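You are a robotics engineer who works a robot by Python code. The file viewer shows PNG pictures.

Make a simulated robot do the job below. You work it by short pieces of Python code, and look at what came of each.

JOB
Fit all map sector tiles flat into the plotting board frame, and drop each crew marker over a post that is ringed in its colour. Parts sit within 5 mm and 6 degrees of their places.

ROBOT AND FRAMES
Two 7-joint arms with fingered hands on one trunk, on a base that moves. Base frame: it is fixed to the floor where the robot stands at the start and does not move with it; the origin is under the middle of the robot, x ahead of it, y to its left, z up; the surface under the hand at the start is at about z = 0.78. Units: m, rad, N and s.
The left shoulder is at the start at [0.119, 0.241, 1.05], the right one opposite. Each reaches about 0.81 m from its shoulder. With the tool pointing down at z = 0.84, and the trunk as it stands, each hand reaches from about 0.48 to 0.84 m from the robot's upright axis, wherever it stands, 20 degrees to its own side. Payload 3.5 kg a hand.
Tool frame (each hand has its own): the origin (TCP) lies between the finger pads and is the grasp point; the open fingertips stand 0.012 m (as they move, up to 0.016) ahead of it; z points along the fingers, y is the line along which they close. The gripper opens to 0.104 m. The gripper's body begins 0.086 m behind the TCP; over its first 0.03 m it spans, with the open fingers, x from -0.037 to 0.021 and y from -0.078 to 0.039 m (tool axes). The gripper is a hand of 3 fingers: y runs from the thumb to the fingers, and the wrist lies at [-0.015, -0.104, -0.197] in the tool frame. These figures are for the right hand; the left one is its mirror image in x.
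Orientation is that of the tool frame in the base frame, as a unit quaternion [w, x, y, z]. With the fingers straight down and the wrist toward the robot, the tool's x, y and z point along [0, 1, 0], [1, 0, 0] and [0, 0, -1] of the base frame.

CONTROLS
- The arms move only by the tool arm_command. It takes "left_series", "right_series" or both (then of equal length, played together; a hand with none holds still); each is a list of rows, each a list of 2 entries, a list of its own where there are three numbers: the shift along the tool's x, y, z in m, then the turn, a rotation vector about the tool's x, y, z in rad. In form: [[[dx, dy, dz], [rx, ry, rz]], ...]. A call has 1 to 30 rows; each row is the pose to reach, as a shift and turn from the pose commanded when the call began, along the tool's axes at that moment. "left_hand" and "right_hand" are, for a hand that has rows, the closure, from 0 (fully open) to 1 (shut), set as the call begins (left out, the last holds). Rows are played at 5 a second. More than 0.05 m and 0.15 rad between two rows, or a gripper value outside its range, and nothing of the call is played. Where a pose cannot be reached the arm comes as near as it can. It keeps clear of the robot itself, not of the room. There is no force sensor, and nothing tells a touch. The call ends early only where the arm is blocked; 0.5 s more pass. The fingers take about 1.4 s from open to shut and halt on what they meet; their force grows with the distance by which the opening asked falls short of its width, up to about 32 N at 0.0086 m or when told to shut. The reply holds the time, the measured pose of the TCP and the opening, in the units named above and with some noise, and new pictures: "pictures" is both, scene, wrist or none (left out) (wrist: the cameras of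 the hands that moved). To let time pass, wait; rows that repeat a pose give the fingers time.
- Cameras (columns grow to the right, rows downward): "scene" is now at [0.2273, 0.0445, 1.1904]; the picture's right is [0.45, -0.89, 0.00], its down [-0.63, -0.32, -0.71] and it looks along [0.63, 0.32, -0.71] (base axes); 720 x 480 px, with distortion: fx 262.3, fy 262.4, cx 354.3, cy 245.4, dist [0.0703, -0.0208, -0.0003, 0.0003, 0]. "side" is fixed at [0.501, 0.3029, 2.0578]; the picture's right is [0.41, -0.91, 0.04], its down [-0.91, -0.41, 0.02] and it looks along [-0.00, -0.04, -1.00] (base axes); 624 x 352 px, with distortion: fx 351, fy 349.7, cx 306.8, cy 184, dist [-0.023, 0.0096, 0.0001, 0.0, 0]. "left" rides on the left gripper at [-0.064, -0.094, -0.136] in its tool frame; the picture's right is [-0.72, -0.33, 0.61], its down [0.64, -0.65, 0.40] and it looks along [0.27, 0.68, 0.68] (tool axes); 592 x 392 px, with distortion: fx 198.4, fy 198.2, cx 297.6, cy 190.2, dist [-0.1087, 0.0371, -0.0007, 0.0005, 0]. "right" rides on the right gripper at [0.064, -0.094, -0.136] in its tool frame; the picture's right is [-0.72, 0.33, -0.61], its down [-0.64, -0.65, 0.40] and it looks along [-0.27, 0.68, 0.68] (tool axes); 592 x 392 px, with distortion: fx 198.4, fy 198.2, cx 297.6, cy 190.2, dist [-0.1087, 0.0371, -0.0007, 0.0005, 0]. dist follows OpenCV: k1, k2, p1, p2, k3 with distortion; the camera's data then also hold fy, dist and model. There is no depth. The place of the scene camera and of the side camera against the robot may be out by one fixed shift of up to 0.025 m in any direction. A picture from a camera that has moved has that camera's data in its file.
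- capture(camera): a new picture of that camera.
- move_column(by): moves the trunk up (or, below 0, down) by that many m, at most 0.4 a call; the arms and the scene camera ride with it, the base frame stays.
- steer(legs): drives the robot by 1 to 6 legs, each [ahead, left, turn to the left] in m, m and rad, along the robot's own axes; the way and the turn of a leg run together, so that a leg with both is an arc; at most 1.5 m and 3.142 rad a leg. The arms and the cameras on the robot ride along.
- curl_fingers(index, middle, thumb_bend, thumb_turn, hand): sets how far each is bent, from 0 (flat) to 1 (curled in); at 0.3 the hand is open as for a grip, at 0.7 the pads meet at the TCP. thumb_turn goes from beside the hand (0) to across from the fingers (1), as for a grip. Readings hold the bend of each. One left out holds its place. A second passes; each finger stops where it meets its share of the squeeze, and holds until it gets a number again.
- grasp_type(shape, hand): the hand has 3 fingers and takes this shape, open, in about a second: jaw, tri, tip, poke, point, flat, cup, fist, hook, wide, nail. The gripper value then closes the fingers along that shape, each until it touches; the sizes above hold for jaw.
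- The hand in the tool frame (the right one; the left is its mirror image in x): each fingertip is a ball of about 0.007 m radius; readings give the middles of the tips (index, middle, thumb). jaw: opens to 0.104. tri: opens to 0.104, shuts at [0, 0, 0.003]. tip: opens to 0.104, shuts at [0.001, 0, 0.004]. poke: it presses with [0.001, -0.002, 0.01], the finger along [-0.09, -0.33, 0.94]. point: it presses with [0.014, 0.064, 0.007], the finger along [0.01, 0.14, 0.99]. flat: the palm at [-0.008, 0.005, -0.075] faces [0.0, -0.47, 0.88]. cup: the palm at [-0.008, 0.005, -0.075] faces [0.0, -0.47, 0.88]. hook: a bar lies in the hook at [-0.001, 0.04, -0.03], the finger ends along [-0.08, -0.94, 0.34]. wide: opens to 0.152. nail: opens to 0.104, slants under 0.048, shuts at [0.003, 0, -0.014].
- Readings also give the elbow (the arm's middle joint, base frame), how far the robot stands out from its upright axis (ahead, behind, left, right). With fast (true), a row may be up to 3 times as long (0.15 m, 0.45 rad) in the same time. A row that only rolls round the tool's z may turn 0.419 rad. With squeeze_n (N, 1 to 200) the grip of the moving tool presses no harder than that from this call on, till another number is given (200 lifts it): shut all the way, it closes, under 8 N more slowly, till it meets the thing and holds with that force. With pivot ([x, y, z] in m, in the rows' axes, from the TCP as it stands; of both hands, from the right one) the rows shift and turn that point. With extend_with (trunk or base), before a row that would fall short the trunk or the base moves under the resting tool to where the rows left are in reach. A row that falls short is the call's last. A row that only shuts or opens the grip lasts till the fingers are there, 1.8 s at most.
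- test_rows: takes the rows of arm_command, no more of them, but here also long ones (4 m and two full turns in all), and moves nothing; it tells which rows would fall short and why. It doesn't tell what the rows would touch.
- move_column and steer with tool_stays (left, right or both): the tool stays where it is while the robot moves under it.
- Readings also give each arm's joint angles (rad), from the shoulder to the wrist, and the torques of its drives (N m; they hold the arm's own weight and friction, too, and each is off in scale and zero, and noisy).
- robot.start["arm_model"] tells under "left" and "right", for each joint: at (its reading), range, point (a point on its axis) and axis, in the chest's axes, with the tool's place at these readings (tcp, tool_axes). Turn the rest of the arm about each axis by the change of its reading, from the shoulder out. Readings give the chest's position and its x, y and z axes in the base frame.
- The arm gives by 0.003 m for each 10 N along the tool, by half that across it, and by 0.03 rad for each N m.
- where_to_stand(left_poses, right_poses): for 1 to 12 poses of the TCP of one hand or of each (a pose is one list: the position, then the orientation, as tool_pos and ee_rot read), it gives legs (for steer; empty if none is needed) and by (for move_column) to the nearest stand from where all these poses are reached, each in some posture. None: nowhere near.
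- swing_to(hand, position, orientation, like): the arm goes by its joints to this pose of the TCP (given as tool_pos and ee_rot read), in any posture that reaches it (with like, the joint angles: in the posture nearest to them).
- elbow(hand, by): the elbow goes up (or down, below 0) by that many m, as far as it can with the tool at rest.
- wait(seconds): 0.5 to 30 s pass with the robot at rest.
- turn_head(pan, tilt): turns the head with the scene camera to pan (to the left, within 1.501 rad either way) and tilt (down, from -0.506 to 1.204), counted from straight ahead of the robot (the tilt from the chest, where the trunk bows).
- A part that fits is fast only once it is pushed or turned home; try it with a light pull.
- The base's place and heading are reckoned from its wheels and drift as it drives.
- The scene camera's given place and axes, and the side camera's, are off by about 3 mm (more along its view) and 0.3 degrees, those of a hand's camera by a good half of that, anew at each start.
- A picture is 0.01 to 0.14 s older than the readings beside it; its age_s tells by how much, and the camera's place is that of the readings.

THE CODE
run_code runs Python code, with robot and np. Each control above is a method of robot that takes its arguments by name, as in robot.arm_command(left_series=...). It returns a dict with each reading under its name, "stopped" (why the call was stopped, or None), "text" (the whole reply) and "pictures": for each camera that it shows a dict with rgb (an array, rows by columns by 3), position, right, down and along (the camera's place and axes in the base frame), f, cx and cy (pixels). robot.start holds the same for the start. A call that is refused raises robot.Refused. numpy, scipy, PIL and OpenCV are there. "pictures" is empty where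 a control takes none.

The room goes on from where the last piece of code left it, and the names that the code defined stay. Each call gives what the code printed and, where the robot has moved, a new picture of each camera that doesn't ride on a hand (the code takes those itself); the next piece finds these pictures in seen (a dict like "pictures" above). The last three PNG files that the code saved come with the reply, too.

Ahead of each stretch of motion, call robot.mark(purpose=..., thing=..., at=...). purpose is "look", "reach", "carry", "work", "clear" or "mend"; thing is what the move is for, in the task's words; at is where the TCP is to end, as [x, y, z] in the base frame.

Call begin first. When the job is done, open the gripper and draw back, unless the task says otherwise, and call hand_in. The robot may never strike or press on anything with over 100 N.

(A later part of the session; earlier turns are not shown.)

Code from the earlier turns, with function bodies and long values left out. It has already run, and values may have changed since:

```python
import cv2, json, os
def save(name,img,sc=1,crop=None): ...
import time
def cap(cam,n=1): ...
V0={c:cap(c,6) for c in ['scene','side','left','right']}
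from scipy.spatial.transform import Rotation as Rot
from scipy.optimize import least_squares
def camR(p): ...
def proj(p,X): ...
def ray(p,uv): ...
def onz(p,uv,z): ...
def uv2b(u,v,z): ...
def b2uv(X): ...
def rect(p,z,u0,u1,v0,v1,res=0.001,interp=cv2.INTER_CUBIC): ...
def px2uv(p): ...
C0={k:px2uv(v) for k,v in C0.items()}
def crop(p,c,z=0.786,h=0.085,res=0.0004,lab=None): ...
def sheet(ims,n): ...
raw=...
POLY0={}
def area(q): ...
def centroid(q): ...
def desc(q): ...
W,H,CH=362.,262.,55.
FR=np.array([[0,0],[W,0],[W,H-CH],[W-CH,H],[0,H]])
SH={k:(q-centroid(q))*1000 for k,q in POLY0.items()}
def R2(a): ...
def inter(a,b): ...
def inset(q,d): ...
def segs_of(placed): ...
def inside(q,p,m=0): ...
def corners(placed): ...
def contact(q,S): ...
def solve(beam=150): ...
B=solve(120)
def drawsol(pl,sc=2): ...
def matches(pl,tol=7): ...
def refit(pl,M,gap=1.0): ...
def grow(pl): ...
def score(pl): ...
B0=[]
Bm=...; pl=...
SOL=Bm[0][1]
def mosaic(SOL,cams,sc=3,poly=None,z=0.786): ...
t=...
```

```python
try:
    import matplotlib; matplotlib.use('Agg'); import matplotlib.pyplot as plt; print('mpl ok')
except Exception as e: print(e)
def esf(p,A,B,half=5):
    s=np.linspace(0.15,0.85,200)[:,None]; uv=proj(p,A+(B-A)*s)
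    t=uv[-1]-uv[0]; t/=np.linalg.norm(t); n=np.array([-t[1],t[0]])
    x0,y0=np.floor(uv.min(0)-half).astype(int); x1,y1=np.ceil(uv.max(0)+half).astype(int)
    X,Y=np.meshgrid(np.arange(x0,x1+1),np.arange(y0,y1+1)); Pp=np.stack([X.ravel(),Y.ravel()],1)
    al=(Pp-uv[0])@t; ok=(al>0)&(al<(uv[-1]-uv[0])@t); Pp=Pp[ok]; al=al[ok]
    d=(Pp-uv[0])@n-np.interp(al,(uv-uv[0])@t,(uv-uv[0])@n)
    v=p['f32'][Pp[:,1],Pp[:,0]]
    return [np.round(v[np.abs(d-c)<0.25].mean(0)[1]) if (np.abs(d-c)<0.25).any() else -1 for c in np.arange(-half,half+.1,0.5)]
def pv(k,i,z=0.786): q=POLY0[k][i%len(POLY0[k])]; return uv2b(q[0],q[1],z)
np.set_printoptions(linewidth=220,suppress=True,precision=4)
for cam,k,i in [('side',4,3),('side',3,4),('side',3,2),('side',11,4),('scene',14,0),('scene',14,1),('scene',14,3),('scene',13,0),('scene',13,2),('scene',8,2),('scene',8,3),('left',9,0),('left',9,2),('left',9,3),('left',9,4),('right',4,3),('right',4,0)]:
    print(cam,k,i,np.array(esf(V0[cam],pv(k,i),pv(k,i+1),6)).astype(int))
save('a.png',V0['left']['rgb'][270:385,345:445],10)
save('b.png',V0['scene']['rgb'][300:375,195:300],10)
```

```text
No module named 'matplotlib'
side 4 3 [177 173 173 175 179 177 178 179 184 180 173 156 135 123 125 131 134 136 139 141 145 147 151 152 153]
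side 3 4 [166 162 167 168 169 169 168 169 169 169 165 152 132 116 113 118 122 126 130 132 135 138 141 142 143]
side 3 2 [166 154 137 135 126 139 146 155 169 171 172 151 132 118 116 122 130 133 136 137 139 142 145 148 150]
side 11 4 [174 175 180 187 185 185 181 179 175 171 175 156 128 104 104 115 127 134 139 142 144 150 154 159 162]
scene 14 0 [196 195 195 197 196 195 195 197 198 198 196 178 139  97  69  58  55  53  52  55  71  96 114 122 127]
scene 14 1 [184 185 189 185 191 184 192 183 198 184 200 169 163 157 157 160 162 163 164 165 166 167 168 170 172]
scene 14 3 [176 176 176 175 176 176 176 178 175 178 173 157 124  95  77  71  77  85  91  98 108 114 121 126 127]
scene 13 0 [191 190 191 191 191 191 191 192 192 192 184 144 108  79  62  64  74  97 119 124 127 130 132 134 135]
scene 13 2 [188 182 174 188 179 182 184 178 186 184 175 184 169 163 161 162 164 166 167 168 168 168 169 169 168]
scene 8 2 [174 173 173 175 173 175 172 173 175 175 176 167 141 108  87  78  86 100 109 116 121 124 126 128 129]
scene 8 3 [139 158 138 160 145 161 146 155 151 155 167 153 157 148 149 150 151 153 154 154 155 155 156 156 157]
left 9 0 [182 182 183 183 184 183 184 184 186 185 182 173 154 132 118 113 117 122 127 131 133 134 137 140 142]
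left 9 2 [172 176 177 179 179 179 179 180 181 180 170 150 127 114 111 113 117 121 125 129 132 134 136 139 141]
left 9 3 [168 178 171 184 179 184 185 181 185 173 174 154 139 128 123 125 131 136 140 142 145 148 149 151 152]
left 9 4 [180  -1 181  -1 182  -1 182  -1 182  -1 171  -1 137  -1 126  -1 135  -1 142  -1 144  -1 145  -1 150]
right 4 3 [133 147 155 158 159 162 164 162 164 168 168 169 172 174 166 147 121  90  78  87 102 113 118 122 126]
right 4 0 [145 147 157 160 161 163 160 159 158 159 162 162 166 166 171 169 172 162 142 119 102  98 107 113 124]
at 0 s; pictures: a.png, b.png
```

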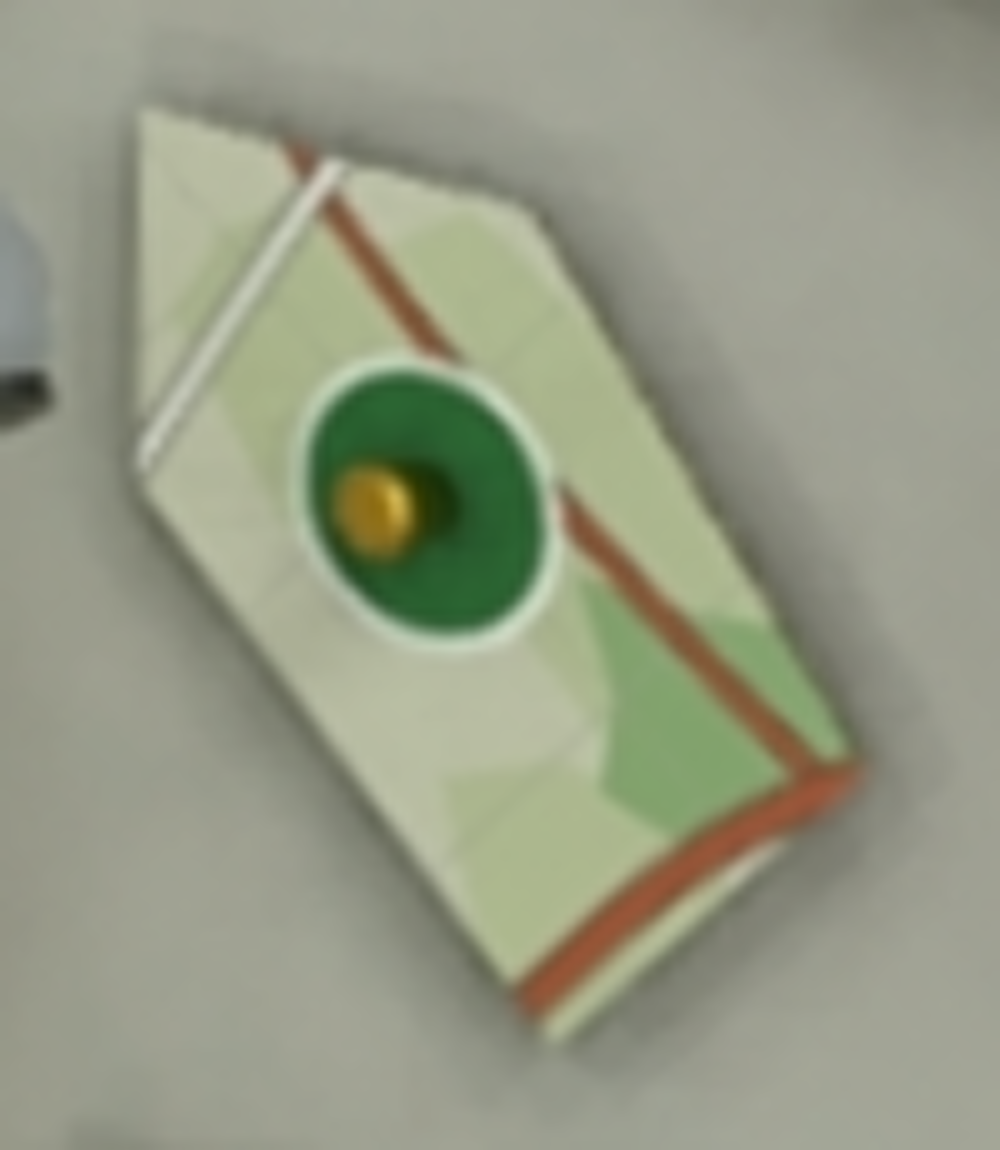

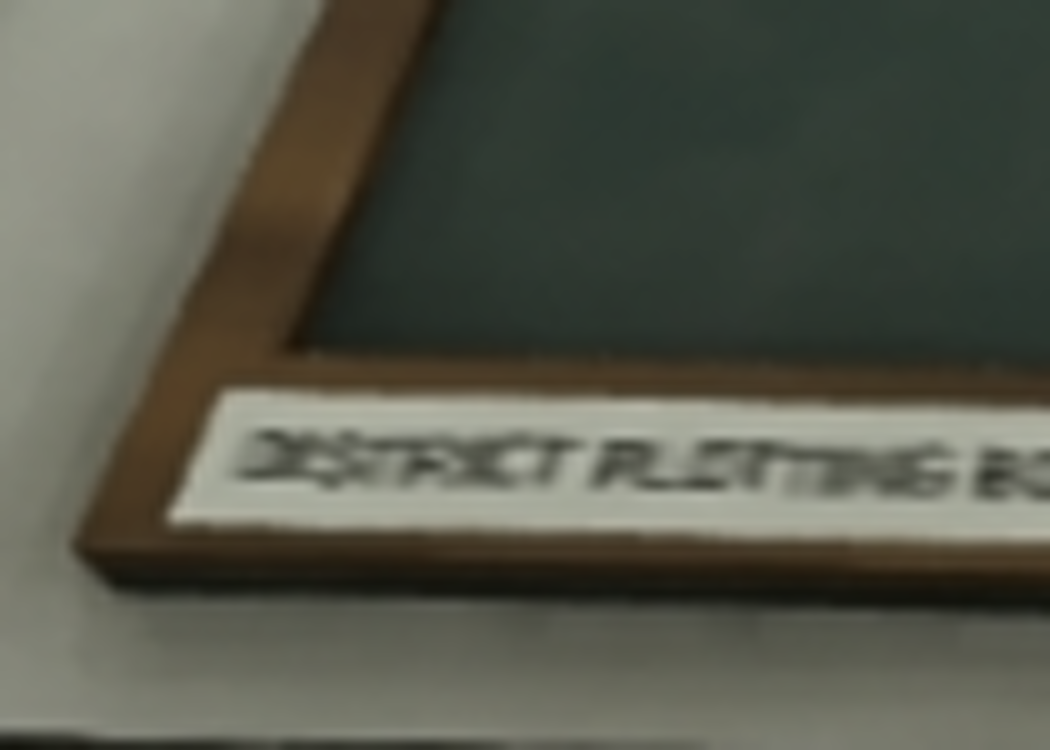

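```python
from scipy.ndimage import map_coordinates, gaussian_filter1d
from scipy.sparse import lil_matrix
def adj(p,x):
    q=dict(p); R=Rot.from_rotvec(x[3:6]).as_matrix(); q['position']=p['position']+x[:3]
    for k in ('right','down','along'): q[k]=R@p[k]
    return q
def lum(p,w=(.5,.5,0)):
    key='L'+str(w)
    if key not in p:
        from scipy.ndimage import spline_filter
        p[key]=spline_filter(p.get('f32',p['rgb']).astype(np.float32)@np.array(w,np.float32),3)
    return p[key]
def edge_meas(p,A,B,out,rng=1.5,seg=10,w=(.5,.5,0),sign=-1,occ=None,minG=6,end=2.0):
    # returns (s, pixel, normal, strength) along 3D edge A-B; out = 3D direction to the outside
    if min((A-p['position'])@p['along'],(B-p['position'])@p['along'])<0.03: return []
    Lpx=np.linalg.norm(np.diff(proj(p,A+(B-A)*np.linspace(0,1,8)[:,None]),axis=0),axis=1).sum()
    if Lpx<2*end+2 or Lpx>1500: return []
    N=int((Lpx-2*end)*1.5)+1; s=np.linspace(end/Lpx,1-end/Lpx,N); X=A+(B-A)*s[:,None]
    uv=proj(p,X); t=proj(p,X+(B-A)*1e-3)-uv; t/=np.linalg.norm(t,axis=1)[:,None]; n=np.stack([-t[:,1],t[:,0]],1)
    n*=np.sign(((proj(p,X+out*1e-4)-uv)*n).sum(1))[:,None]
    h,wd=p['rgb'].shape[:2]; ok=(uv[:,0]>4)&(uv[:,0]<wd-5)&(uv[:,1]>4)&(uv[:,1]<h-5)
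    if occ is not None:
        ii=np.clip(uv.round().astype(int),0,[wd-1,h-1]); ok&=occ[ii[:,1],ii[:,0]]==0
    ds=np.arange(-rng-.75,rng+.76,0.125); G=uv[:,None]+n[:,None]*ds[None,:,None]
    Pf=map_coordinates(lum(p,w),[G[...,1],G[...,0]],order=3,prefilter=False,mode='nearest')
    res=[]; ns=max(1,int(round((Lpx-2*end)/seg)))
    for idx in np.array_split(np.arange(N),ns):
        idx=idx[ok[idx]]
        if len(idx)<3: continue
        g=sign*np.gradient(Pf[idx].mean(0),ds); g=gaussian_filter1d(g,2,mode='nearest')
        i=np.argmax(g[5:-5])+5
        if i<=5 or i>=len(ds)-6 or g[i]<minG: continue
        d=ds[i]+0.125*0.5*(g[i-1]-g[i+1])/(g[i-1]-2*g[i]+g[i+1]); m=idx[len(idx)//2]
        res.append((s[m],uv[m]+n[m]*d,n[m],g[i],d))
    return res
# add the sixth corner of tile 6
q=POLY0[6]; print(q)
POLY={k:v.copy() for k,v in POLY0.items()}
def loc2(k,x,y): return np.array([C0[k][0]-0.085+x*0.00045,C0[k][1]+0.085-y*0.00045])
POLY[6]=np.array([loc2(6,*a) for a in [(66,172),(157,279),(247,284),(258,74),(120,69),(85,103)]])
# rough camera alignment from ring centres, legend dots and frame corners
def blob(p,c,z,kind,h=0.04):
    im=rect(p,z,c[0]-h,c[0]+h,c[1]-h,c[1]+h,0.0005).astype(float); r,g,b=im[...,0],im[...,1],im[...,2]
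    s={'r':r-np.maximum(g,b)*1.6,'g':g-np.maximum(r,b)*1.35,'b':b-np.maximum(r,g)*1.25}[kind]
    m=(s>0).astype(np.uint8); n,l,st,ce=cv2.connectedComponentsWithStats(m)
    if n<2: return None
    i=1+np.argmax(st[1:,4]); pts=np.argwhere(l==i)[:,::-1].astype(np.float32); (x,y),rad=cv2.minEnclosingCircle(pts)
    return np.array([c[0]-h+x*0.0005,c[1]+h-y*0.0005]),rad*0.5
RING={1:'b',4:'b',8:'r',9:'g',12:'g',13:'r'}
for k,kind in RING.items():
    print(k,[(c,blob(V0[c],C0[k],0.786,kind)) for c in V0])
save('a.png',rect(V0['left'],0.79,-0.25,0.4,0.35,0.75,0.0004))
save('b.png',rect(V0['scene'],0.79,-0.25,0.4,0.35,0.75,0.0004))
```

```text
[[0.1174 0.8466]
 [0.1584 0.7985]
 [0.1989 0.7962]
 [0.2038 0.8907]
 [0.135  0.893 ]]
1 [('scene', (array([-0.4635,  0.9364]), 15.61156940460205)), ('side', (array([-0.4729,  0.9466]), 15.91854476928711)), ('left', None), ('right', None)]
4 [('scene', (array([-0.1352,  0.8285]), 16.52092170715332)), ('side', (array([-0.142 ,  0.8349]), 16.022268295288086)), ('left', (array([-0.1318,  0.8315]), 16.757062911987305)), ('right', (array([-0.1374,  0.8221]), 16.11815071105957))]
8 [('scene', (array([-0.2909,  0.6444]), 17.522327423095703)), ('side', (array([-0.2992,  0.6513]), 17.782669067382812)), ('left', (array([-0.2908,  0.6439]), 17.695568084716797)), ('right', (array([-0.2943,  0.6377]), 18.05802345275879))]
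9 [('scene', (array([-0.3034,  0.4771]), 18.148523330688477)), ('side', None), ('left', (array([-0.3033,  0.4729]), 18.256946563720703)), ('right', None)]
12 [('scene', (array([0.3247, 0.5058]), 18.138351440429688)), ('side', (array([0.3145, 0.5097]), 15.573777198791504)), ('left', (array([0.3282, 0.5063]), 16.165212631225586)), ('right', (array([0.322 , 0.4957]), 16.651750564575195))]
13 [('scene', (array([0.3059, 0.4311]), 18.07036781311035)), ('side', (array([0.2954, 0.4361]), 16.659090042114258)), ('left', None), ('right', (array([0.3035, 0.421 ]), 16.836360931396484))]
at 0 s; pictures: a.png, b.png
```

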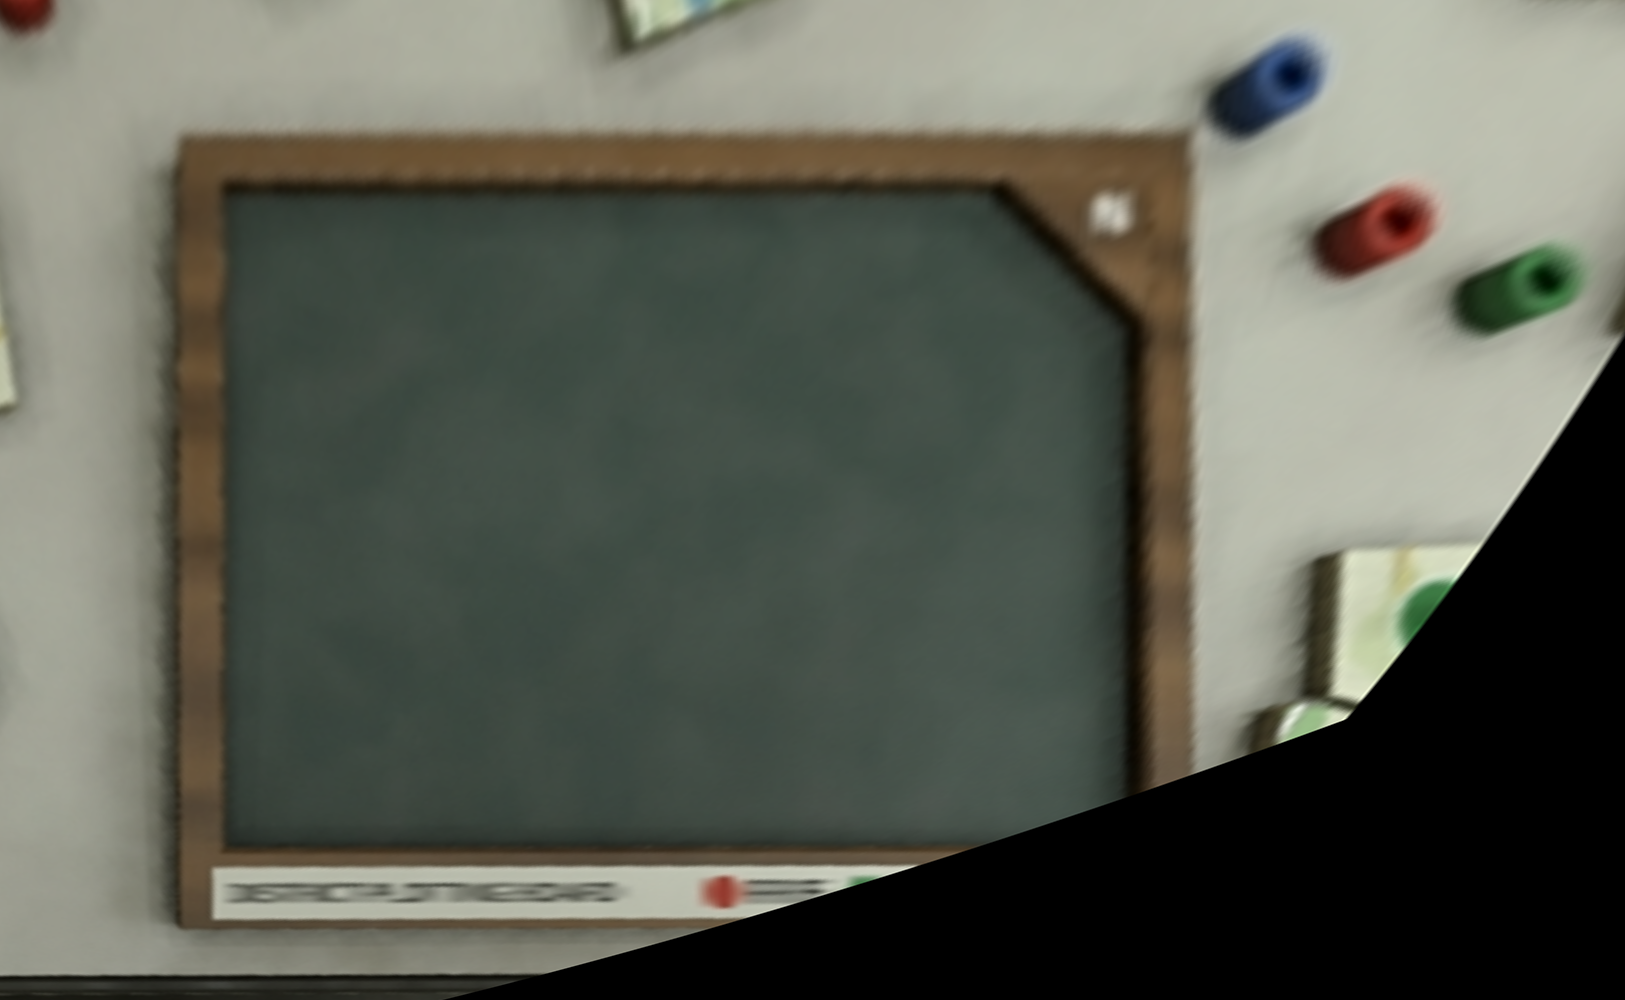

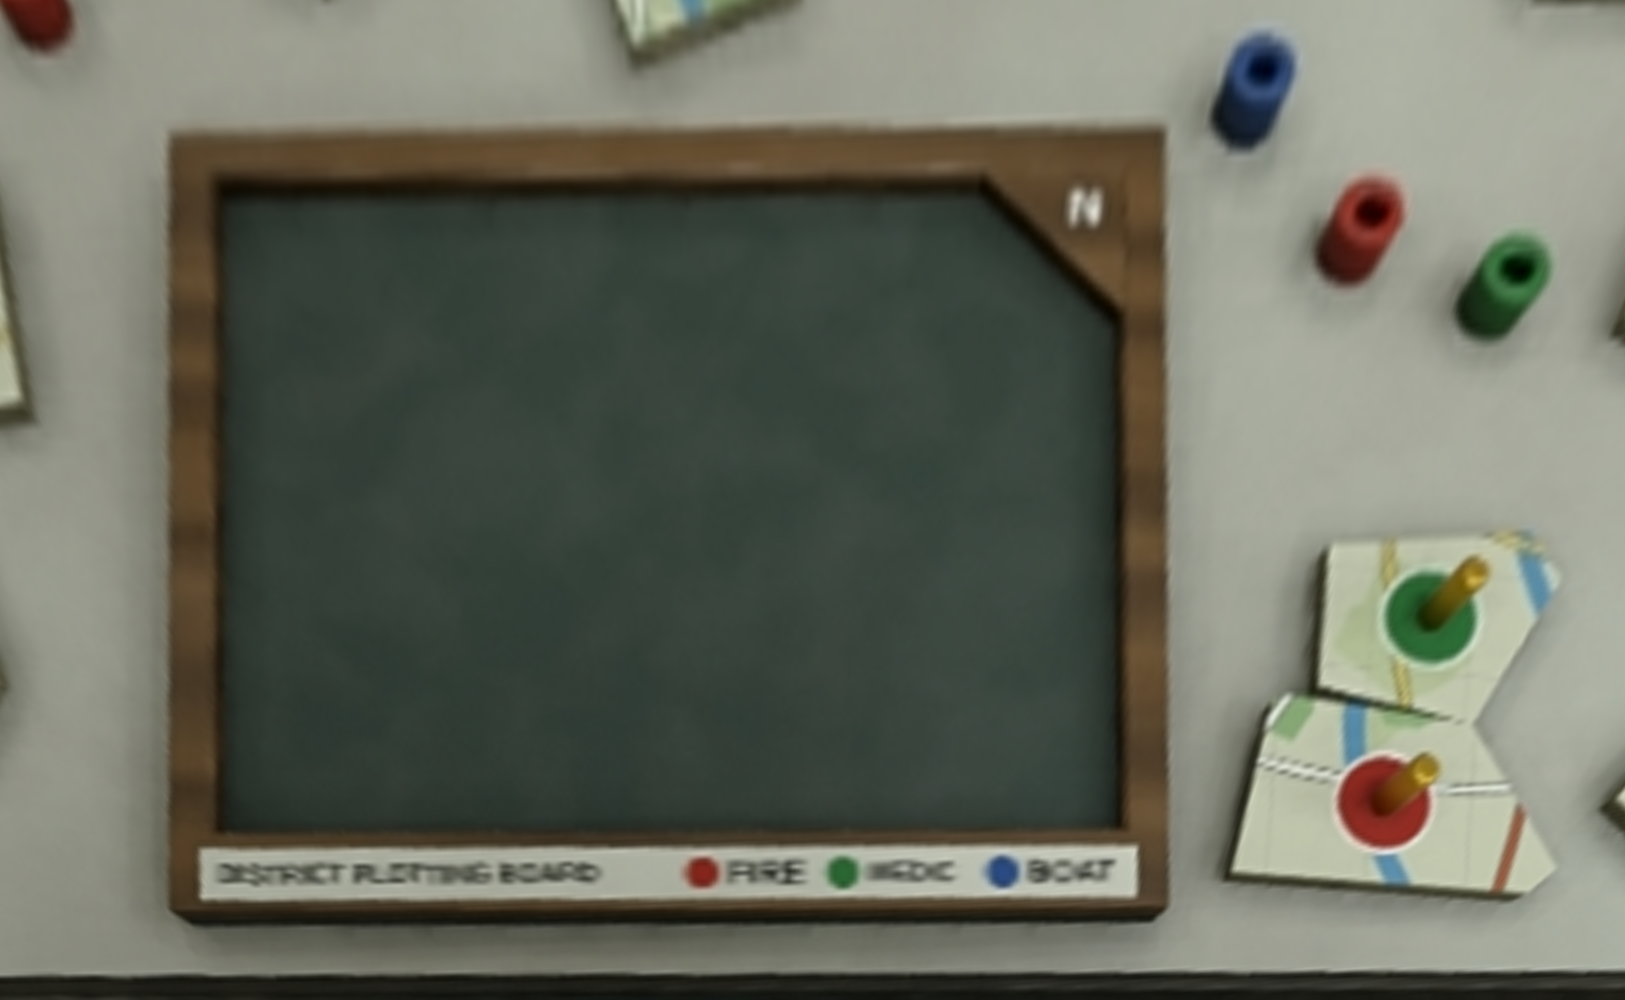

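```python
CAMS=['scene','side','left','right']
def pA(c,x,y): return proj(V0[c],uv2b(-0.25+x*0.0004,0.75-y*0.0004,0.79))
def pB(c,x,y): return proj(V0[c],uv2b(-0.65+x*0.00075,1.1-y*0.00075,0.786))
obs=[]
nm=['TL','TR','BL','BR','iTL','iBL','iBR','c1','c2']
for c,f,L in [('left',pA,[(181,136),(1192,136),(180,928),None,(222,182),(224,849),None,(1006,182),(1143,320)]),
 ('scene',pA,[(170,134),(1165,128),(170,908),(1168,905),(215,179),(217,831),(1124,828),(987,174),(1124,313)]),
 ('side',pB,[(615,534),(1145,533),(615,945),(1145,943),(640,556),(641,908),(1124,907),(1048,555),(1123,630)]),
 ('right',pB,[(620,545),(1155,545),(620,966),(1156,965),(644,569),(644,924),(1133,924),(1058,569),(1133,644)])]:
    for n,xy in zip(nm,L):
        if xy: obs.append((c,n,f(c,*xy)))
for k,kind in RING.items():
    for c in CAMS:
        b=blob(V0[c],C0[k],0.786,kind)
        if b is not None and (k,c)!=(12,'left'): obs.append((c,k,proj(V0[c],uv2b(b[0][0],b[0][1],0.786))))
names=nm+list(RING); x0=np.zeros(27+2+2*len(names)); x0[27:29]=[0.79,0.786]
for i,n in enumerate(names):
    o=[o for o in obs if o[1]==n][0]; x0[29+2*i:31+2*i]=b2uv(onz(V0[o[0]],o[2],0.788))
def camprior(x):
    r=[]
    for i,c in enumerate(CAMS):
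        d=x[6*i:6*i+6]
        r+= [(d[:3]-x[24:27])/0.003,d[3:]/0.005] if i<2 else [d[:3]/0.002,d[3:]/0.0035]
    r.append(x[24:27]/0.012); return np.concatenate(r)
def f1(x):
    V={c:adj(V0[c],x[6*i:6*i+6]) for i,c in enumerate(CAMS)}; r=[]
    for c,n,uv in obs:
        i=names.index(n); r.append((proj(V[c],uv2b(x[29+2*i],x[30+2*i],x[27] if i<9 else x[28]))-uv)/0.4)
    return np.concatenate(r+[camprior(x)])
s=least_squares(f1,x0,loss='soft_l1',x_scale=0.001); x1=s.x
print(x1[:24].reshape(4,6),x1[24:29],np.sqrt(np.mean(s.fun**2)))
PT={n:x1[29+2*i:31+2*i] for i,n in enumerate(names)}; print(PT)
V1={c:adj(V0[c],x1[6*i:6*i+6]) for i,c in enumerate(CAMS)}
for k in POLY:
    c=raw[k][0]; q=POLY[k]; POLY[k]=b2uv(onz(V1[c],proj(V0[c],uv2b(q[:,0],q[:,1],np.full(len(q),0.786))),x1[28]))
```

```text
[[-0.009  -0.003   0.002   0.0029 -0.0038 -0.0019]
 [-0.0091 -0.0046  0.0023 -0.0061  0.0005 -0.0001]
 [-0.0018  0.0001 -0.0005 -0.0012  0.0025  0.0001]
 [ 0.0024  0.      0.0005 -0.0006 -0.0022  0.0002]] [-0.0089 -0.0037  0.002   0.798   0.7916] 0.5135529075267242
{'TL': array([-0.18  ,  0.6853]), 'TR': array([0.214 , 0.6857]), 'BL': array([-0.1798,  0.3769]), 'BR': array([0.2139, 0.3779]), 'iTL': array([-0.1627,  0.6679]), 'iBL': array([-0.1621,  0.4077]), 'iBR': array([0.1968, 0.4081]), 'c1': array([0.1426, 0.6683]), 'c2': array([0.197 , 0.6136]), 1: array([-0.4639,  0.9306]), 4: array([-0.1347,  0.8204]), 8: array([-0.2902,  0.637 ]), 9: array([-0.3026,  0.4691]), 12: array([0.3218, 0.496 ]), 13: array([0.3029, 0.4218])}
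at 0 s; pictures: none, as the robot has not moved
```

```python
def occmask(p,robotmask=None,posts=(),z0=0.7916,hp=0.032):
    m=np.zeros(p['rgb'].shape[:2],np.uint8)
    for c in posts:
        a=uv2b(c[0],c[1],z0); b=uv2b(c[0],c[1],z0+hp); dist=(a-p['position'])@p['along']
        if dist<0.03: continue
        pa,pb=proj(p,a),proj(p,b)
        if np.abs(pa).max()<3000 and np.abs(pb).max()<3000: cv2.line(m,tuple(pa.round().astype(int).tolist()),tuple(pb.round().astype(int).tolist()),1,int(0.014*p['f']/dist+4))
    if robotmask is not None:
        for poly in robotmask: cv2.fillPoly(m,[np.array(poly,np.int32)],1)
    return m
HANDL=[(0,165),(90,178),(225,138),(252,145),(303,180),(292,204),(268,204),(300,245),(342,275),(354,315),(335,318),(270,285),(213,255),(150,335),(125,392),(0,392)]
HANDR=[(591-x,y) for x,y in HANDL]
RM={'scene':[[(0,0),(200,0),(190,158),(160,160),(95,205),(0,205)]],'side':[[(222,180),(236,169),(252,172),(250,195),(238,215),(228,228),(215,260),(140,260),(170,225),(198,205)]],'left':[HANDL],'right':[HANDR,[(0,0),(40,0),(68,62),(40,62),(0,35)]]}
ZT=0.7916; TK=0.008
FRP=np.array([-0.1624,0.4078,0.001,0.3595,0.2602,0.055,0.798,0.0175,0.0175,0.0305,0.0175])  # u,v,angle,W,H,CH,z,left,right,front,back
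def frame_polys(F):
    w,h,c=F[3:6]; R=R2(F[2])
    inn=np.array([[0,0],[w,0],[w,h-c],[w-c,h],[0,h]])@R.T+F[:2]
    out=np.array([[-F[7],-F[9]],[w+F[8],-F[9]],[w+F[8],h+F[10]],[-F[7],h+F[10]]])@R.T+F[:2]
    return inn,out
def P3(q,z): return uv2b(q[:,0],q[:,1],np.full(len(q),z))
def outn(A,B): d=B-A; n=np.cross(d,[0,0,1.]); return n/np.linalg.norm(n)
def frame_meas(p,F,occ,rng):
    inn,out=frame_polys(F); M=[]
    I=P3(inn,F[6]); O=P3(out,F[6])
    for i in range(5):
        A,B=I[i],I[(i+1)%5]; o=-outn(A,B); vis=(p['position']-A)@o>0.05*(p['position'][2]-F[6])
        for m in edge_meas(p,A,B,o,rng,seg=16,w=(1,0,0) if vis else (1.5,-1.5,0),occ=occ,minG=3): M.append(('fi',i)+m)
    for i in range(4):
        A,B=O[i],O[(i+1)%4]; o=outn(A,B)
        if (p['position']-A)@o<0:
            for m in edge_meas(p,A,B,o,rng,seg=16,w=(0,.5,.5),sign=1,occ=occ): M.append(('fo',i)+m)
    return M
def tile_meas(p,Q,occ,rng,bottom=True,seg=10):
    M=[]; n=len(Q)
    for i in range(n):
        A,B=Q[i],Q[(i+1)%n]; o=outn(A,B)
        for m in edge_meas(p,A,B,o,rng,occ=occ,seg=seg): M.append(('t',i)+m)
        if bottom and (p['position']-A)@o>0:
            dz=np.array([0,0,TK]); mid=(A+B)/2; t=proj(p,B)-proj(p,A); t/=np.linalg.norm(t); dd=proj(p,mid-dz)-proj(p,mid)
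            if abs(t[0]*dd[1]-t[1]*dd[0])>2.5:
                for m in edge_meas(p,A-dz,B-dz,o,rng,sign=1,occ=occ,seg=seg): M.append(('b',i)+m)
    return M
def eres(p,A,B,s,uv,n):
    X=A+(B-A)*s[:,None]; return ((proj(p,X)-uv)*n).sum(1)
KS=list(range(1,15)); off={};o=27+2+11
for k in KS: off[k]=o; o+=2*len(POLY[k])
xx=np.concatenate([x1[:27],[ZT,TK],FRP]+[POLY[k].ravel() for k in KS]); xinit=xx.copy()
for it,rng in enumerate([2.0,1.25,1.0,1.0]):
    V={c:adj(V0[c],xx[6*i:6*i+6]) for i,c in enumerate(CAMS)}; ZT,TK=xx[27:29]; FRP=xx[29:40]
    POLY={k:xx[off[k]:off[k]+2*len(POLY[k])].reshape(-1,2) for k in KS}
    D={}
    for c in CAMS:
        occ=occmask(V[c],RM[c],[centroid(POLY[k]) for k in KS]); rows=[]
        for m in frame_meas(V[c],FRP,occ,rng): rows.append((0,)+m)
        for k in KS:
            for m in tile_meas(V[c],P3(POLY[k],ZT),occ,rng):
                if (k,m[1]) in ((12,0),(13,3)) and (m[0]=='b' or c!='scene'): continue
                rows.append((k,)+m)
        D[c]=rows
    vix={};j=0
    for key,n in [(('fi',0),5),(('fo',0),4)]+[((t,k),len(POLY[k])) for k in KS for t in 'tb']: vix[key]=(j,n); j+=n
    AR={c:(np.array([vix[(r[1],r[0])][0]+r[2] for r in D[c]]),np.array([vix[(r[1],r[0])][0]+(r[2]+1)%vix[(r[1],r[0])][1] for r in D[c]]),np.array([r[3] for r in D[c]]),np.array([r[4] for r in D[c]]),np.array([r[5] for r in D[c]]),np.array([0.15*np.sqrt(1+(15/r[6])**2) for r in D[c]])) for c in CAMS}
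    def f2(x):
        inn,out=frame_polys(x[29:40]); Pn=[P3(inn,x[35]),P3(out,x[35])]
        for k in KS:
            q=x[off[k]:off[k]+2*len(POLY[k])].reshape(-1,2); Pn+=[P3(q,x[27]),P3(q,x[27]-x[28])]
        Pn=np.vstack(Pn); r=[]
        for i,c in enumerate(CAMS):
            a,b,s,uv,n,sg=AR[c]; r.append(eres(adj(V0[c],x[6*i:6*i+6]),Pn[a],Pn[b],s,uv,n)/sg)
        return np.concatenate(r+[camprior(x),(x[40:]-xinit[40:])/0.004,(x[29:40]-xinit[29:40])/0.01])
    s=least_squares(f2,xx,loss='soft_l1',x_scale=0.001,max_nfev=25); xx=s.x
    print(it,{c:len(D[c]) for c in CAMS},np.median(np.abs(s.fun)),xx[27:40])
V={c:adj(V0[c],xx[6*i:6*i+6]) for i,c in enumerate(CAMS)}; ZT,TK=xx[27:29]; FRP=xx[29:40]
POLY={k:xx[off[k]:off[k]+2*len(POLY[k])].reshape(-1,2) for k in KS}
print(xx[:24].reshape(4,6),xx[24:27])
for k,q in POLY.items(): print(k,f'{area(q)*1e6:.0f}',desc(q),np.round(centroid(q),4), [blob(V[c],centroid(q),ZT,RING[k])[0] for c in ['scene']] if k in RING else '')
tot=sum(area(q) for q in POLY.values()); per=sum(np.linalg.norm(np.roll(q,-1,0)-q,axis=1).sum() for q in POLY.values())
print('inset mm',(area(frame_polys(FRP)[0])-tot)/per*1000)
def ov(p,k,z,h=0.075,res=0.0004,Q=None):
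    Q=POLY[k] if Q is None else Q
    c=centroid(Q); im=crop(p,c,z,h,res,lab=k); pts=np.stack([(Q[:,0]-c[0]+h)/res,(c[1]+h-Q[:,1])/res],1)
    cv2.polylines(im,[(pts*16).round().astype(np.int32)],True,(255,0,255),1,cv2.LINE_AA,4); cv2.drawMarker(im,(int(h/res),int(h/res)),(255,0,255),0,8); return im
save('a.png',sheet([ov(V['scene'],k,ZT) for k in KS],5)); save('b.png',sheet([ov(V['side'],k,ZT) for k in KS],5))
```

```text
0 {'scene': 256, 'side': 126, 'left': 171, 'right': 121} 0.3404509177605059 [ 0.7921  0.0091 -0.1621  0.4085  0.0018  0.3595  0.2598  0.0545  0.7984  0.0182  0.0177  0.0318  0.0188]
1 {'scene': 280, 'side': 118, 'left': 174, 'right': 128} 0.36264640293067374 [ 0.7919  0.0091 -0.1621  0.4086  0.0018  0.3595  0.2597  0.0546  0.7982  0.0182  0.0177  0.0318  0.0187]
2 {'scene': 281, 'side': 118, 'left': 171, 'right': 129} 0.3468724518413291 [ 0.7919  0.0091 -0.1621  0.4086  0.0018  0.3595  0.2598  0.0545  0.7981  0.0183  0.0178  0.0319  0.0187]
3 {'scene': 281, 'side': 116, 'left': 172, 'right': 128} 0.3504484716519013 [ 0.7918  0.0091 -0.1622  0.4086  0.0017  0.3595  0.2598  0.0545  0.798   0.0183  0.0178  0.0319  0.0187]
[[-0.0069 -0.0048  0.0026  0.0051 -0.0018 -0.0001]
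 [-0.011  -0.0044  0.0016 -0.0063 -0.0012  0.0004]
 [-0.0024 -0.0002 -0.0013 -0.     -0.0002 -0.0006]
 [ 0.0003 -0.0007  0.0012 -0.0001 -0.0041 -0.0005]] [-0.0086 -0.0045  0.002 ]
1 5615 <123> e0:22 <127> e1:81 <90> e2:43 <121> e3:81 <79> e4:72 [-0.4642  0.9317] [array([-0.4652,  0.9322])]
2 6604 <135> e0:42 <94> e1:105 <107> e2:13 <124> e3:105 <80> e4:70 [-0.3157  0.9352] 
3 7267 <93> e0:20 <142> e1:73 <110> e2:74 <107> e3:62 <88> e4:115 [-0.4243  0.7845] 
4 7035 <90> e0:85 <98> e1:59 <104> e2:101 <68> e3:97 [-0.1311  0.8166] [array([-0.1351,  0.8214])]
5 5647 <83> e0:77 <99> e1:78 <74> e2:82 <105> e3:67 [0.029  0.7799] 
6 6319 <122> e0:63 <133> e1:42 <88> e2:90 <95> e3:60 <126> e4:23 <155> e5:31 [0.1727 0.8331] 
7 5186 <127> e0:32 <110> e1:68 <117> e2:48 <88> e3:78 <99> e4:54 [0.4095 0.7872] 
8 6622 <128> e0:88 <136> e1:21 <92> e2:100 <90> e3:82 <94> e4:42 [-0.2899  0.637 ] [array([-0.2908,  0.6375])]
9 7721 <135> e0:86 <91> e1:60 <105> e2:78 <130> e3:67 <80> e4:61 [-0.3023  0.4693] [array([-0.3028,  0.4699])]
10 5785 <131> e0:63 <80> e1:104 <60> e2:102 <88> e3:50 [-0.4263  0.4055] 
11 5691 <95> e0:60 <104> e1:53 <152> e2:23 <113> e3:75 <76> e4:86 [0.4492 0.6396] 
12 5411 <98> e0:64 <109> e1:66 <113> e2:22 <122> e3:80 <97> e4:57 [0.3223 0.4963] [array([0.3226, 0.4968])]
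13 7344 <81> e0:119 <135> e1:15 <100> e2:66 <131> e3:75 <129> e4:10 <143> e5:67 [0.3037 0.4224] [array([0.3036, 0.4224])]
14 4696 <90> e0:70 <83> e1:67 <108> e2:62 <80> e3:78 [0.4439 0.428 ] 
inset mm 1.123677662210895
at 0 s; pictures: a.png, b.png
```

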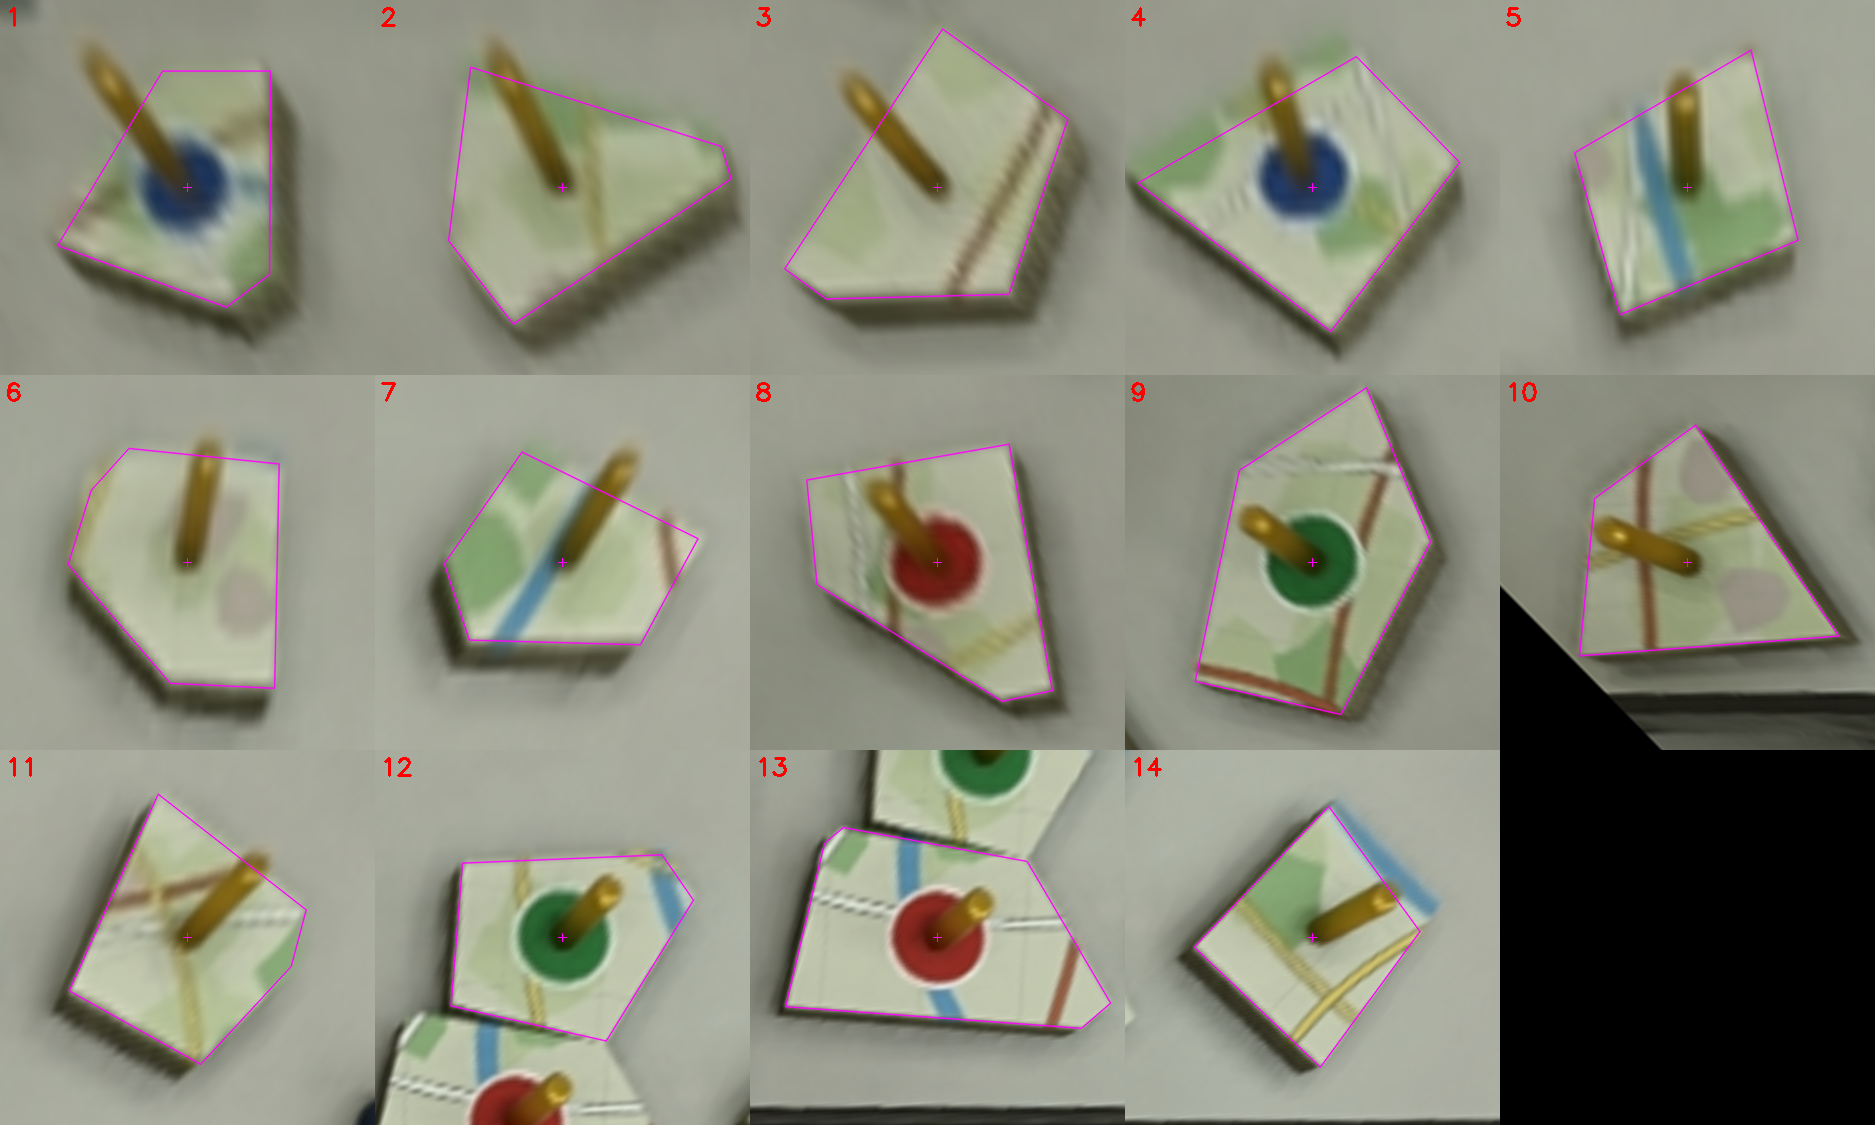

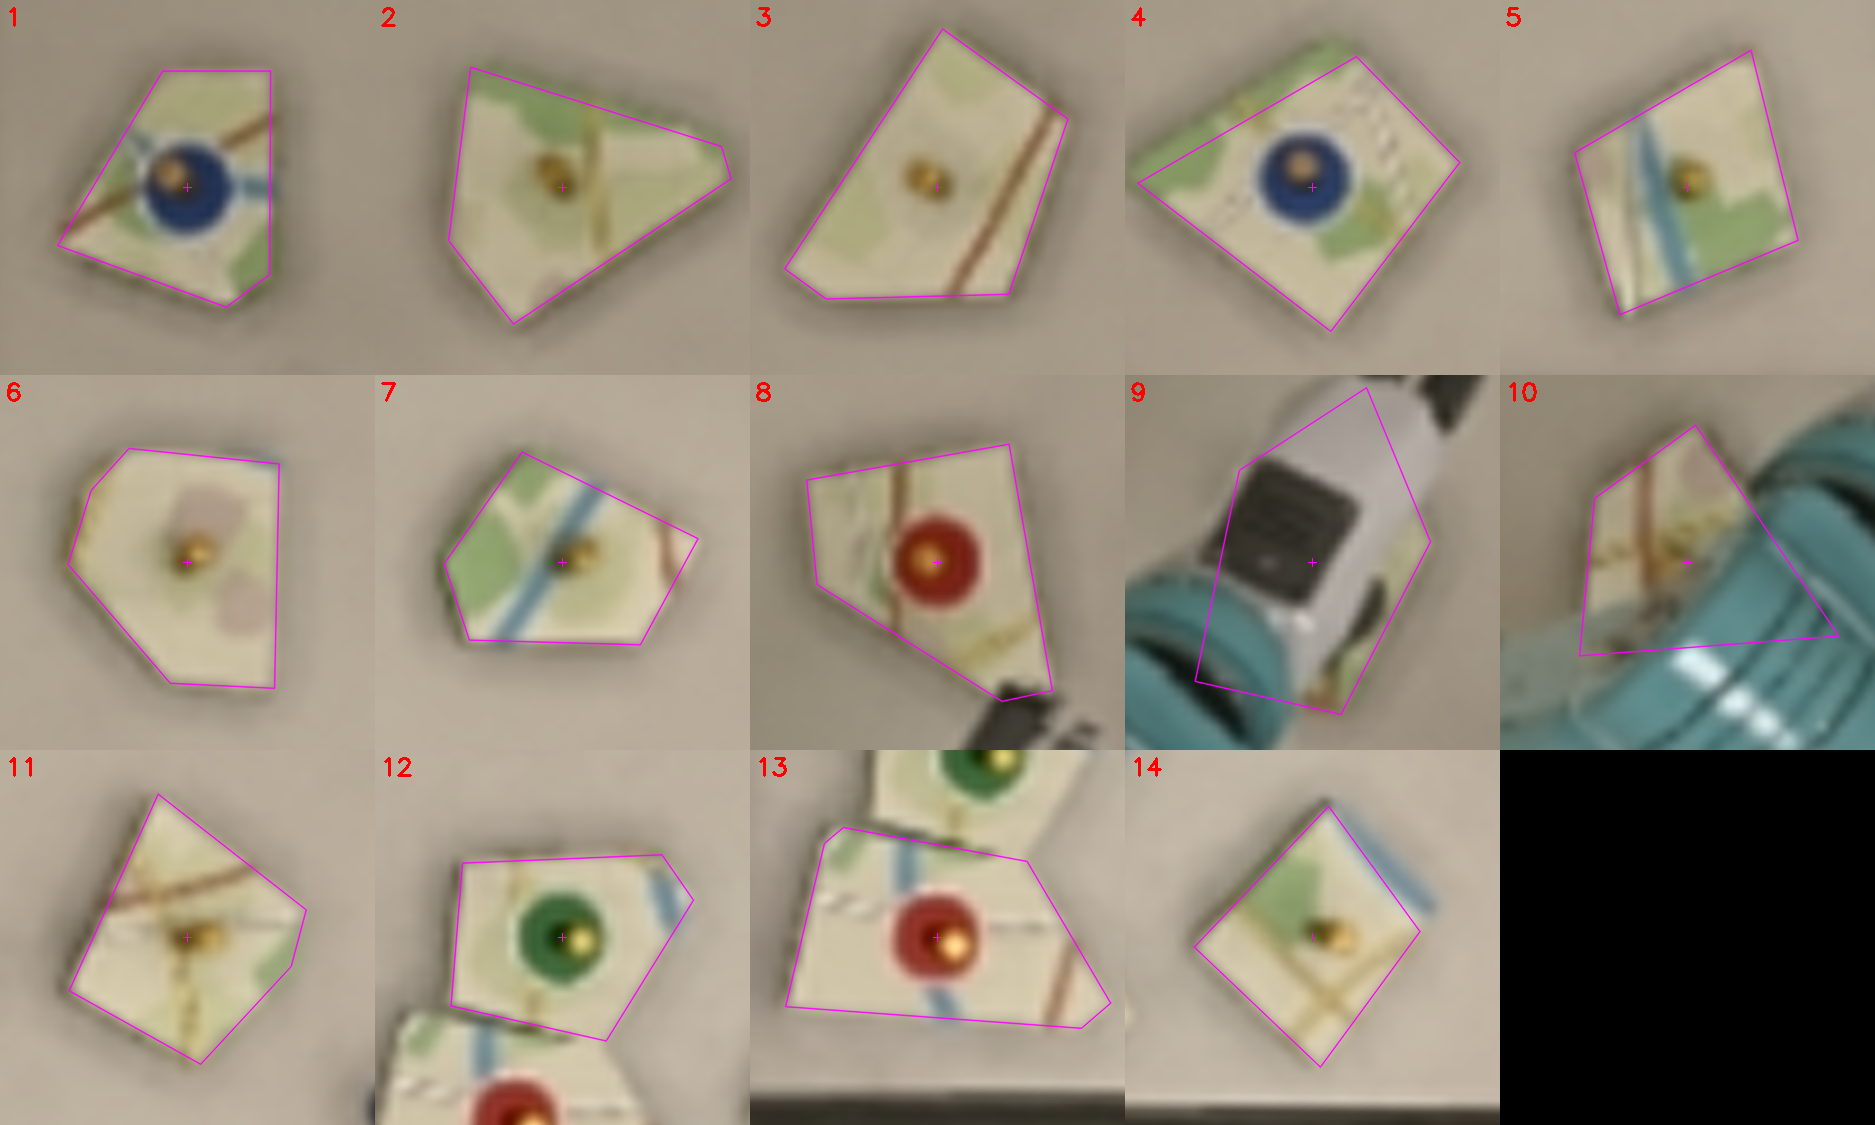

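```python
from scipy.ndimage import spline_filter
def chans(p):
    if 'CH' not in p: 
        f=p.get('f32',p['rgb']).astype(np.float32); p['CH']=[spline_filter(f[...,i],3) for i in range(3)]
    return p['CH']
def edge_col(p,A,B,out,rng=1.5,seg=8,occ=None,minG=6,end=2.0,wc=2.5):
    if min((A-p['position'])@p['along'],(B-p['position'])@p['along'])<0.03: return []
    Lpx=np.linalg.norm(np.diff(proj(p,A+(B-A)*np.linspace(0,1,8)[:,None]),axis=0),axis=1).sum()
    if Lpx<2*end+2 or Lpx>1500: return []
    N=int((Lpx-2*end)*1.5)+1; s=np.linspace(end/Lpx,1-end/Lpx,N); X=A+(B-A)*s[:,None]
    uv=proj(p,X); t=proj(p,X+(B-A)*1e-3)-uv; t/=np.linalg.norm(t,axis=1)[:,None]; n=np.stack([-t[:,1],t[:,0]],1)
    n*=np.sign(((proj(p,X+out*1e-4)-uv)*n).sum(1))[:,None]
    h,wd=p['rgb'].shape[:2]; ok=(uv[:,0]>4)&(uv[:,0]<wd-5)&(uv[:,1]>4)&(uv[:,1]<h-5)
    if occ is not None:
        ii=np.clip(uv.round().astype(int),0,[wd-1,h-1]); ok&=occ[ii[:,1],ii[:,0]]==0
    ds=np.arange(-rng-.75,rng+.76,0.125); G=uv[:,None]+n[:,None]*ds[None,:,None]
    Pf=np.stack([map_coordinates(c,[G[...,1],G[...,0]],order=3,prefilter=False,mode='nearest') for c in chans(p)],-1)
    # keep only samples whose inside is the pale map colour (not green, blue or red print)
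    ins=Pf[:,:5].mean(1); ref=np.percentile(ins[ok,0],85) if ok.sum()>2 else 0
    tab=p.get('white',np.array([1,1,1.])); w=ins/tab
    pale=(w[:,0]>0.90*w[:,1])&(w[:,0]<1.12*w[:,1])&(w[:,2]<1.03*w[:,1])&(ins[:,0]>0.85*ref)
    ok&=pale
    Lm=Pf@np.array([.4,.6,0]); res=[]; ns=max(1,int(round((Lpx-2*end)/seg)))
    for idx in np.array_split(np.arange(N),ns):
        n0=len(idx); idx=idx[ok[idx]]
        if len(idx)<3: continue
        g=-np.gradient(Lm[idx].mean(0),ds); g=gaussian_filter1d(g,2,mode='nearest')
        i=np.argmax(g[5:-5])+5
        if i<=5 or i>=len(ds)-6 or g[i]<minG: continue
        d=ds[i]+0.125*0.5*(g[i-1]-g[i+1])/(g[i-1]-2*g[i]+g[i+1]); m=idx[len(idx)//2]
        res.append((s[m],uv[m]+n[m]*d,n[m],g[i]*np.sqrt(len(idx)/n0),d))
    return res
WHITE={}
for c in CAMS:
    im=rect(V[c],0.783,-0.1,0.1,0.70,0.72,0.002).reshape(-1,3); m=np.median(im,0); WHITE[c]=m/m[1]; V0[c]['white']=WHITE[c]
print(WHITE)
# layout with all 14
SH={k:(q-centroid(q))*1000 for k,q in POLY0.items()}
W,H,CH=362.,262.,55.
pl=dict(SOL)
def put(k,i,ang,P):
    s=SH[k]; e=s[(i+1)%len(s)]-s[i]; a=ang-np.arctan2(e[1],e[0]); q=s@R2(a).T; t=np.array(P)-q[i]; pl[k]=(a,t,q+t)
put(8,3,-np.pi/2,(0,262)); put(14,0,0,(0,0)); put(12,4,0,(72,0))
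q=np.array([loc2(6,*a) for a in [(66,172),(157,279),(247,284),(258,74),(120,69),(85,103)]]); SH[6]=(q-centroid(q))*1000
pl[6]=(pl[6][0],pl[6][1],SH[6]@R2(pl[6][0]).T+pl[6][1])
for i in range(3): M=matches(pl,7); pl,e=refit(pl,M)
NB={k:[None]*len(SH[k]) for k in KS}
for k,i,k2,j in M:
    if k2==0: NB[k][i]=-1-j
    else:
        if NB[k][i] is not None or NB[k2][j] is not None: print('dup',k,i,k2,j)
        NB[k][i]=k2; NB[k2][j]=k
print(NB); save('a.png',drawsol(pl,4))
```

```text
{'scene': array([1.    , 1.    , 0.9067]), 'side': array([1.0779, 1.    , 0.8961]), 'left': array([0.9939, 1.    , 0.9146]), 'right': array([1.0345, 1.    , 0.9034])}
{1: [11, 7, 2, 5, 3], 2: [1, 10, -1, 4, 5], 3: [8, 11, 1, 9, -4], 4: [-2, 13, 2, -1], 5: [13, 9, 1, 2], 6: [11, 8, -5, 14, 12, 7], 7: [6, 12, 10, 1, 11], 8: [11, 3, -4, -5, 6], 9: [-4, 3, 5, 13, -3], 10: [12, -1, 2, 7], 11: [6, 7, 1, 3, 8], 12: [10, 7, 6, 14, -1], 13: [-2, -3, 9, 5, None, 4], 14: [-1, 12, 6, -5]}
at 0 s; pictures: a.png
```

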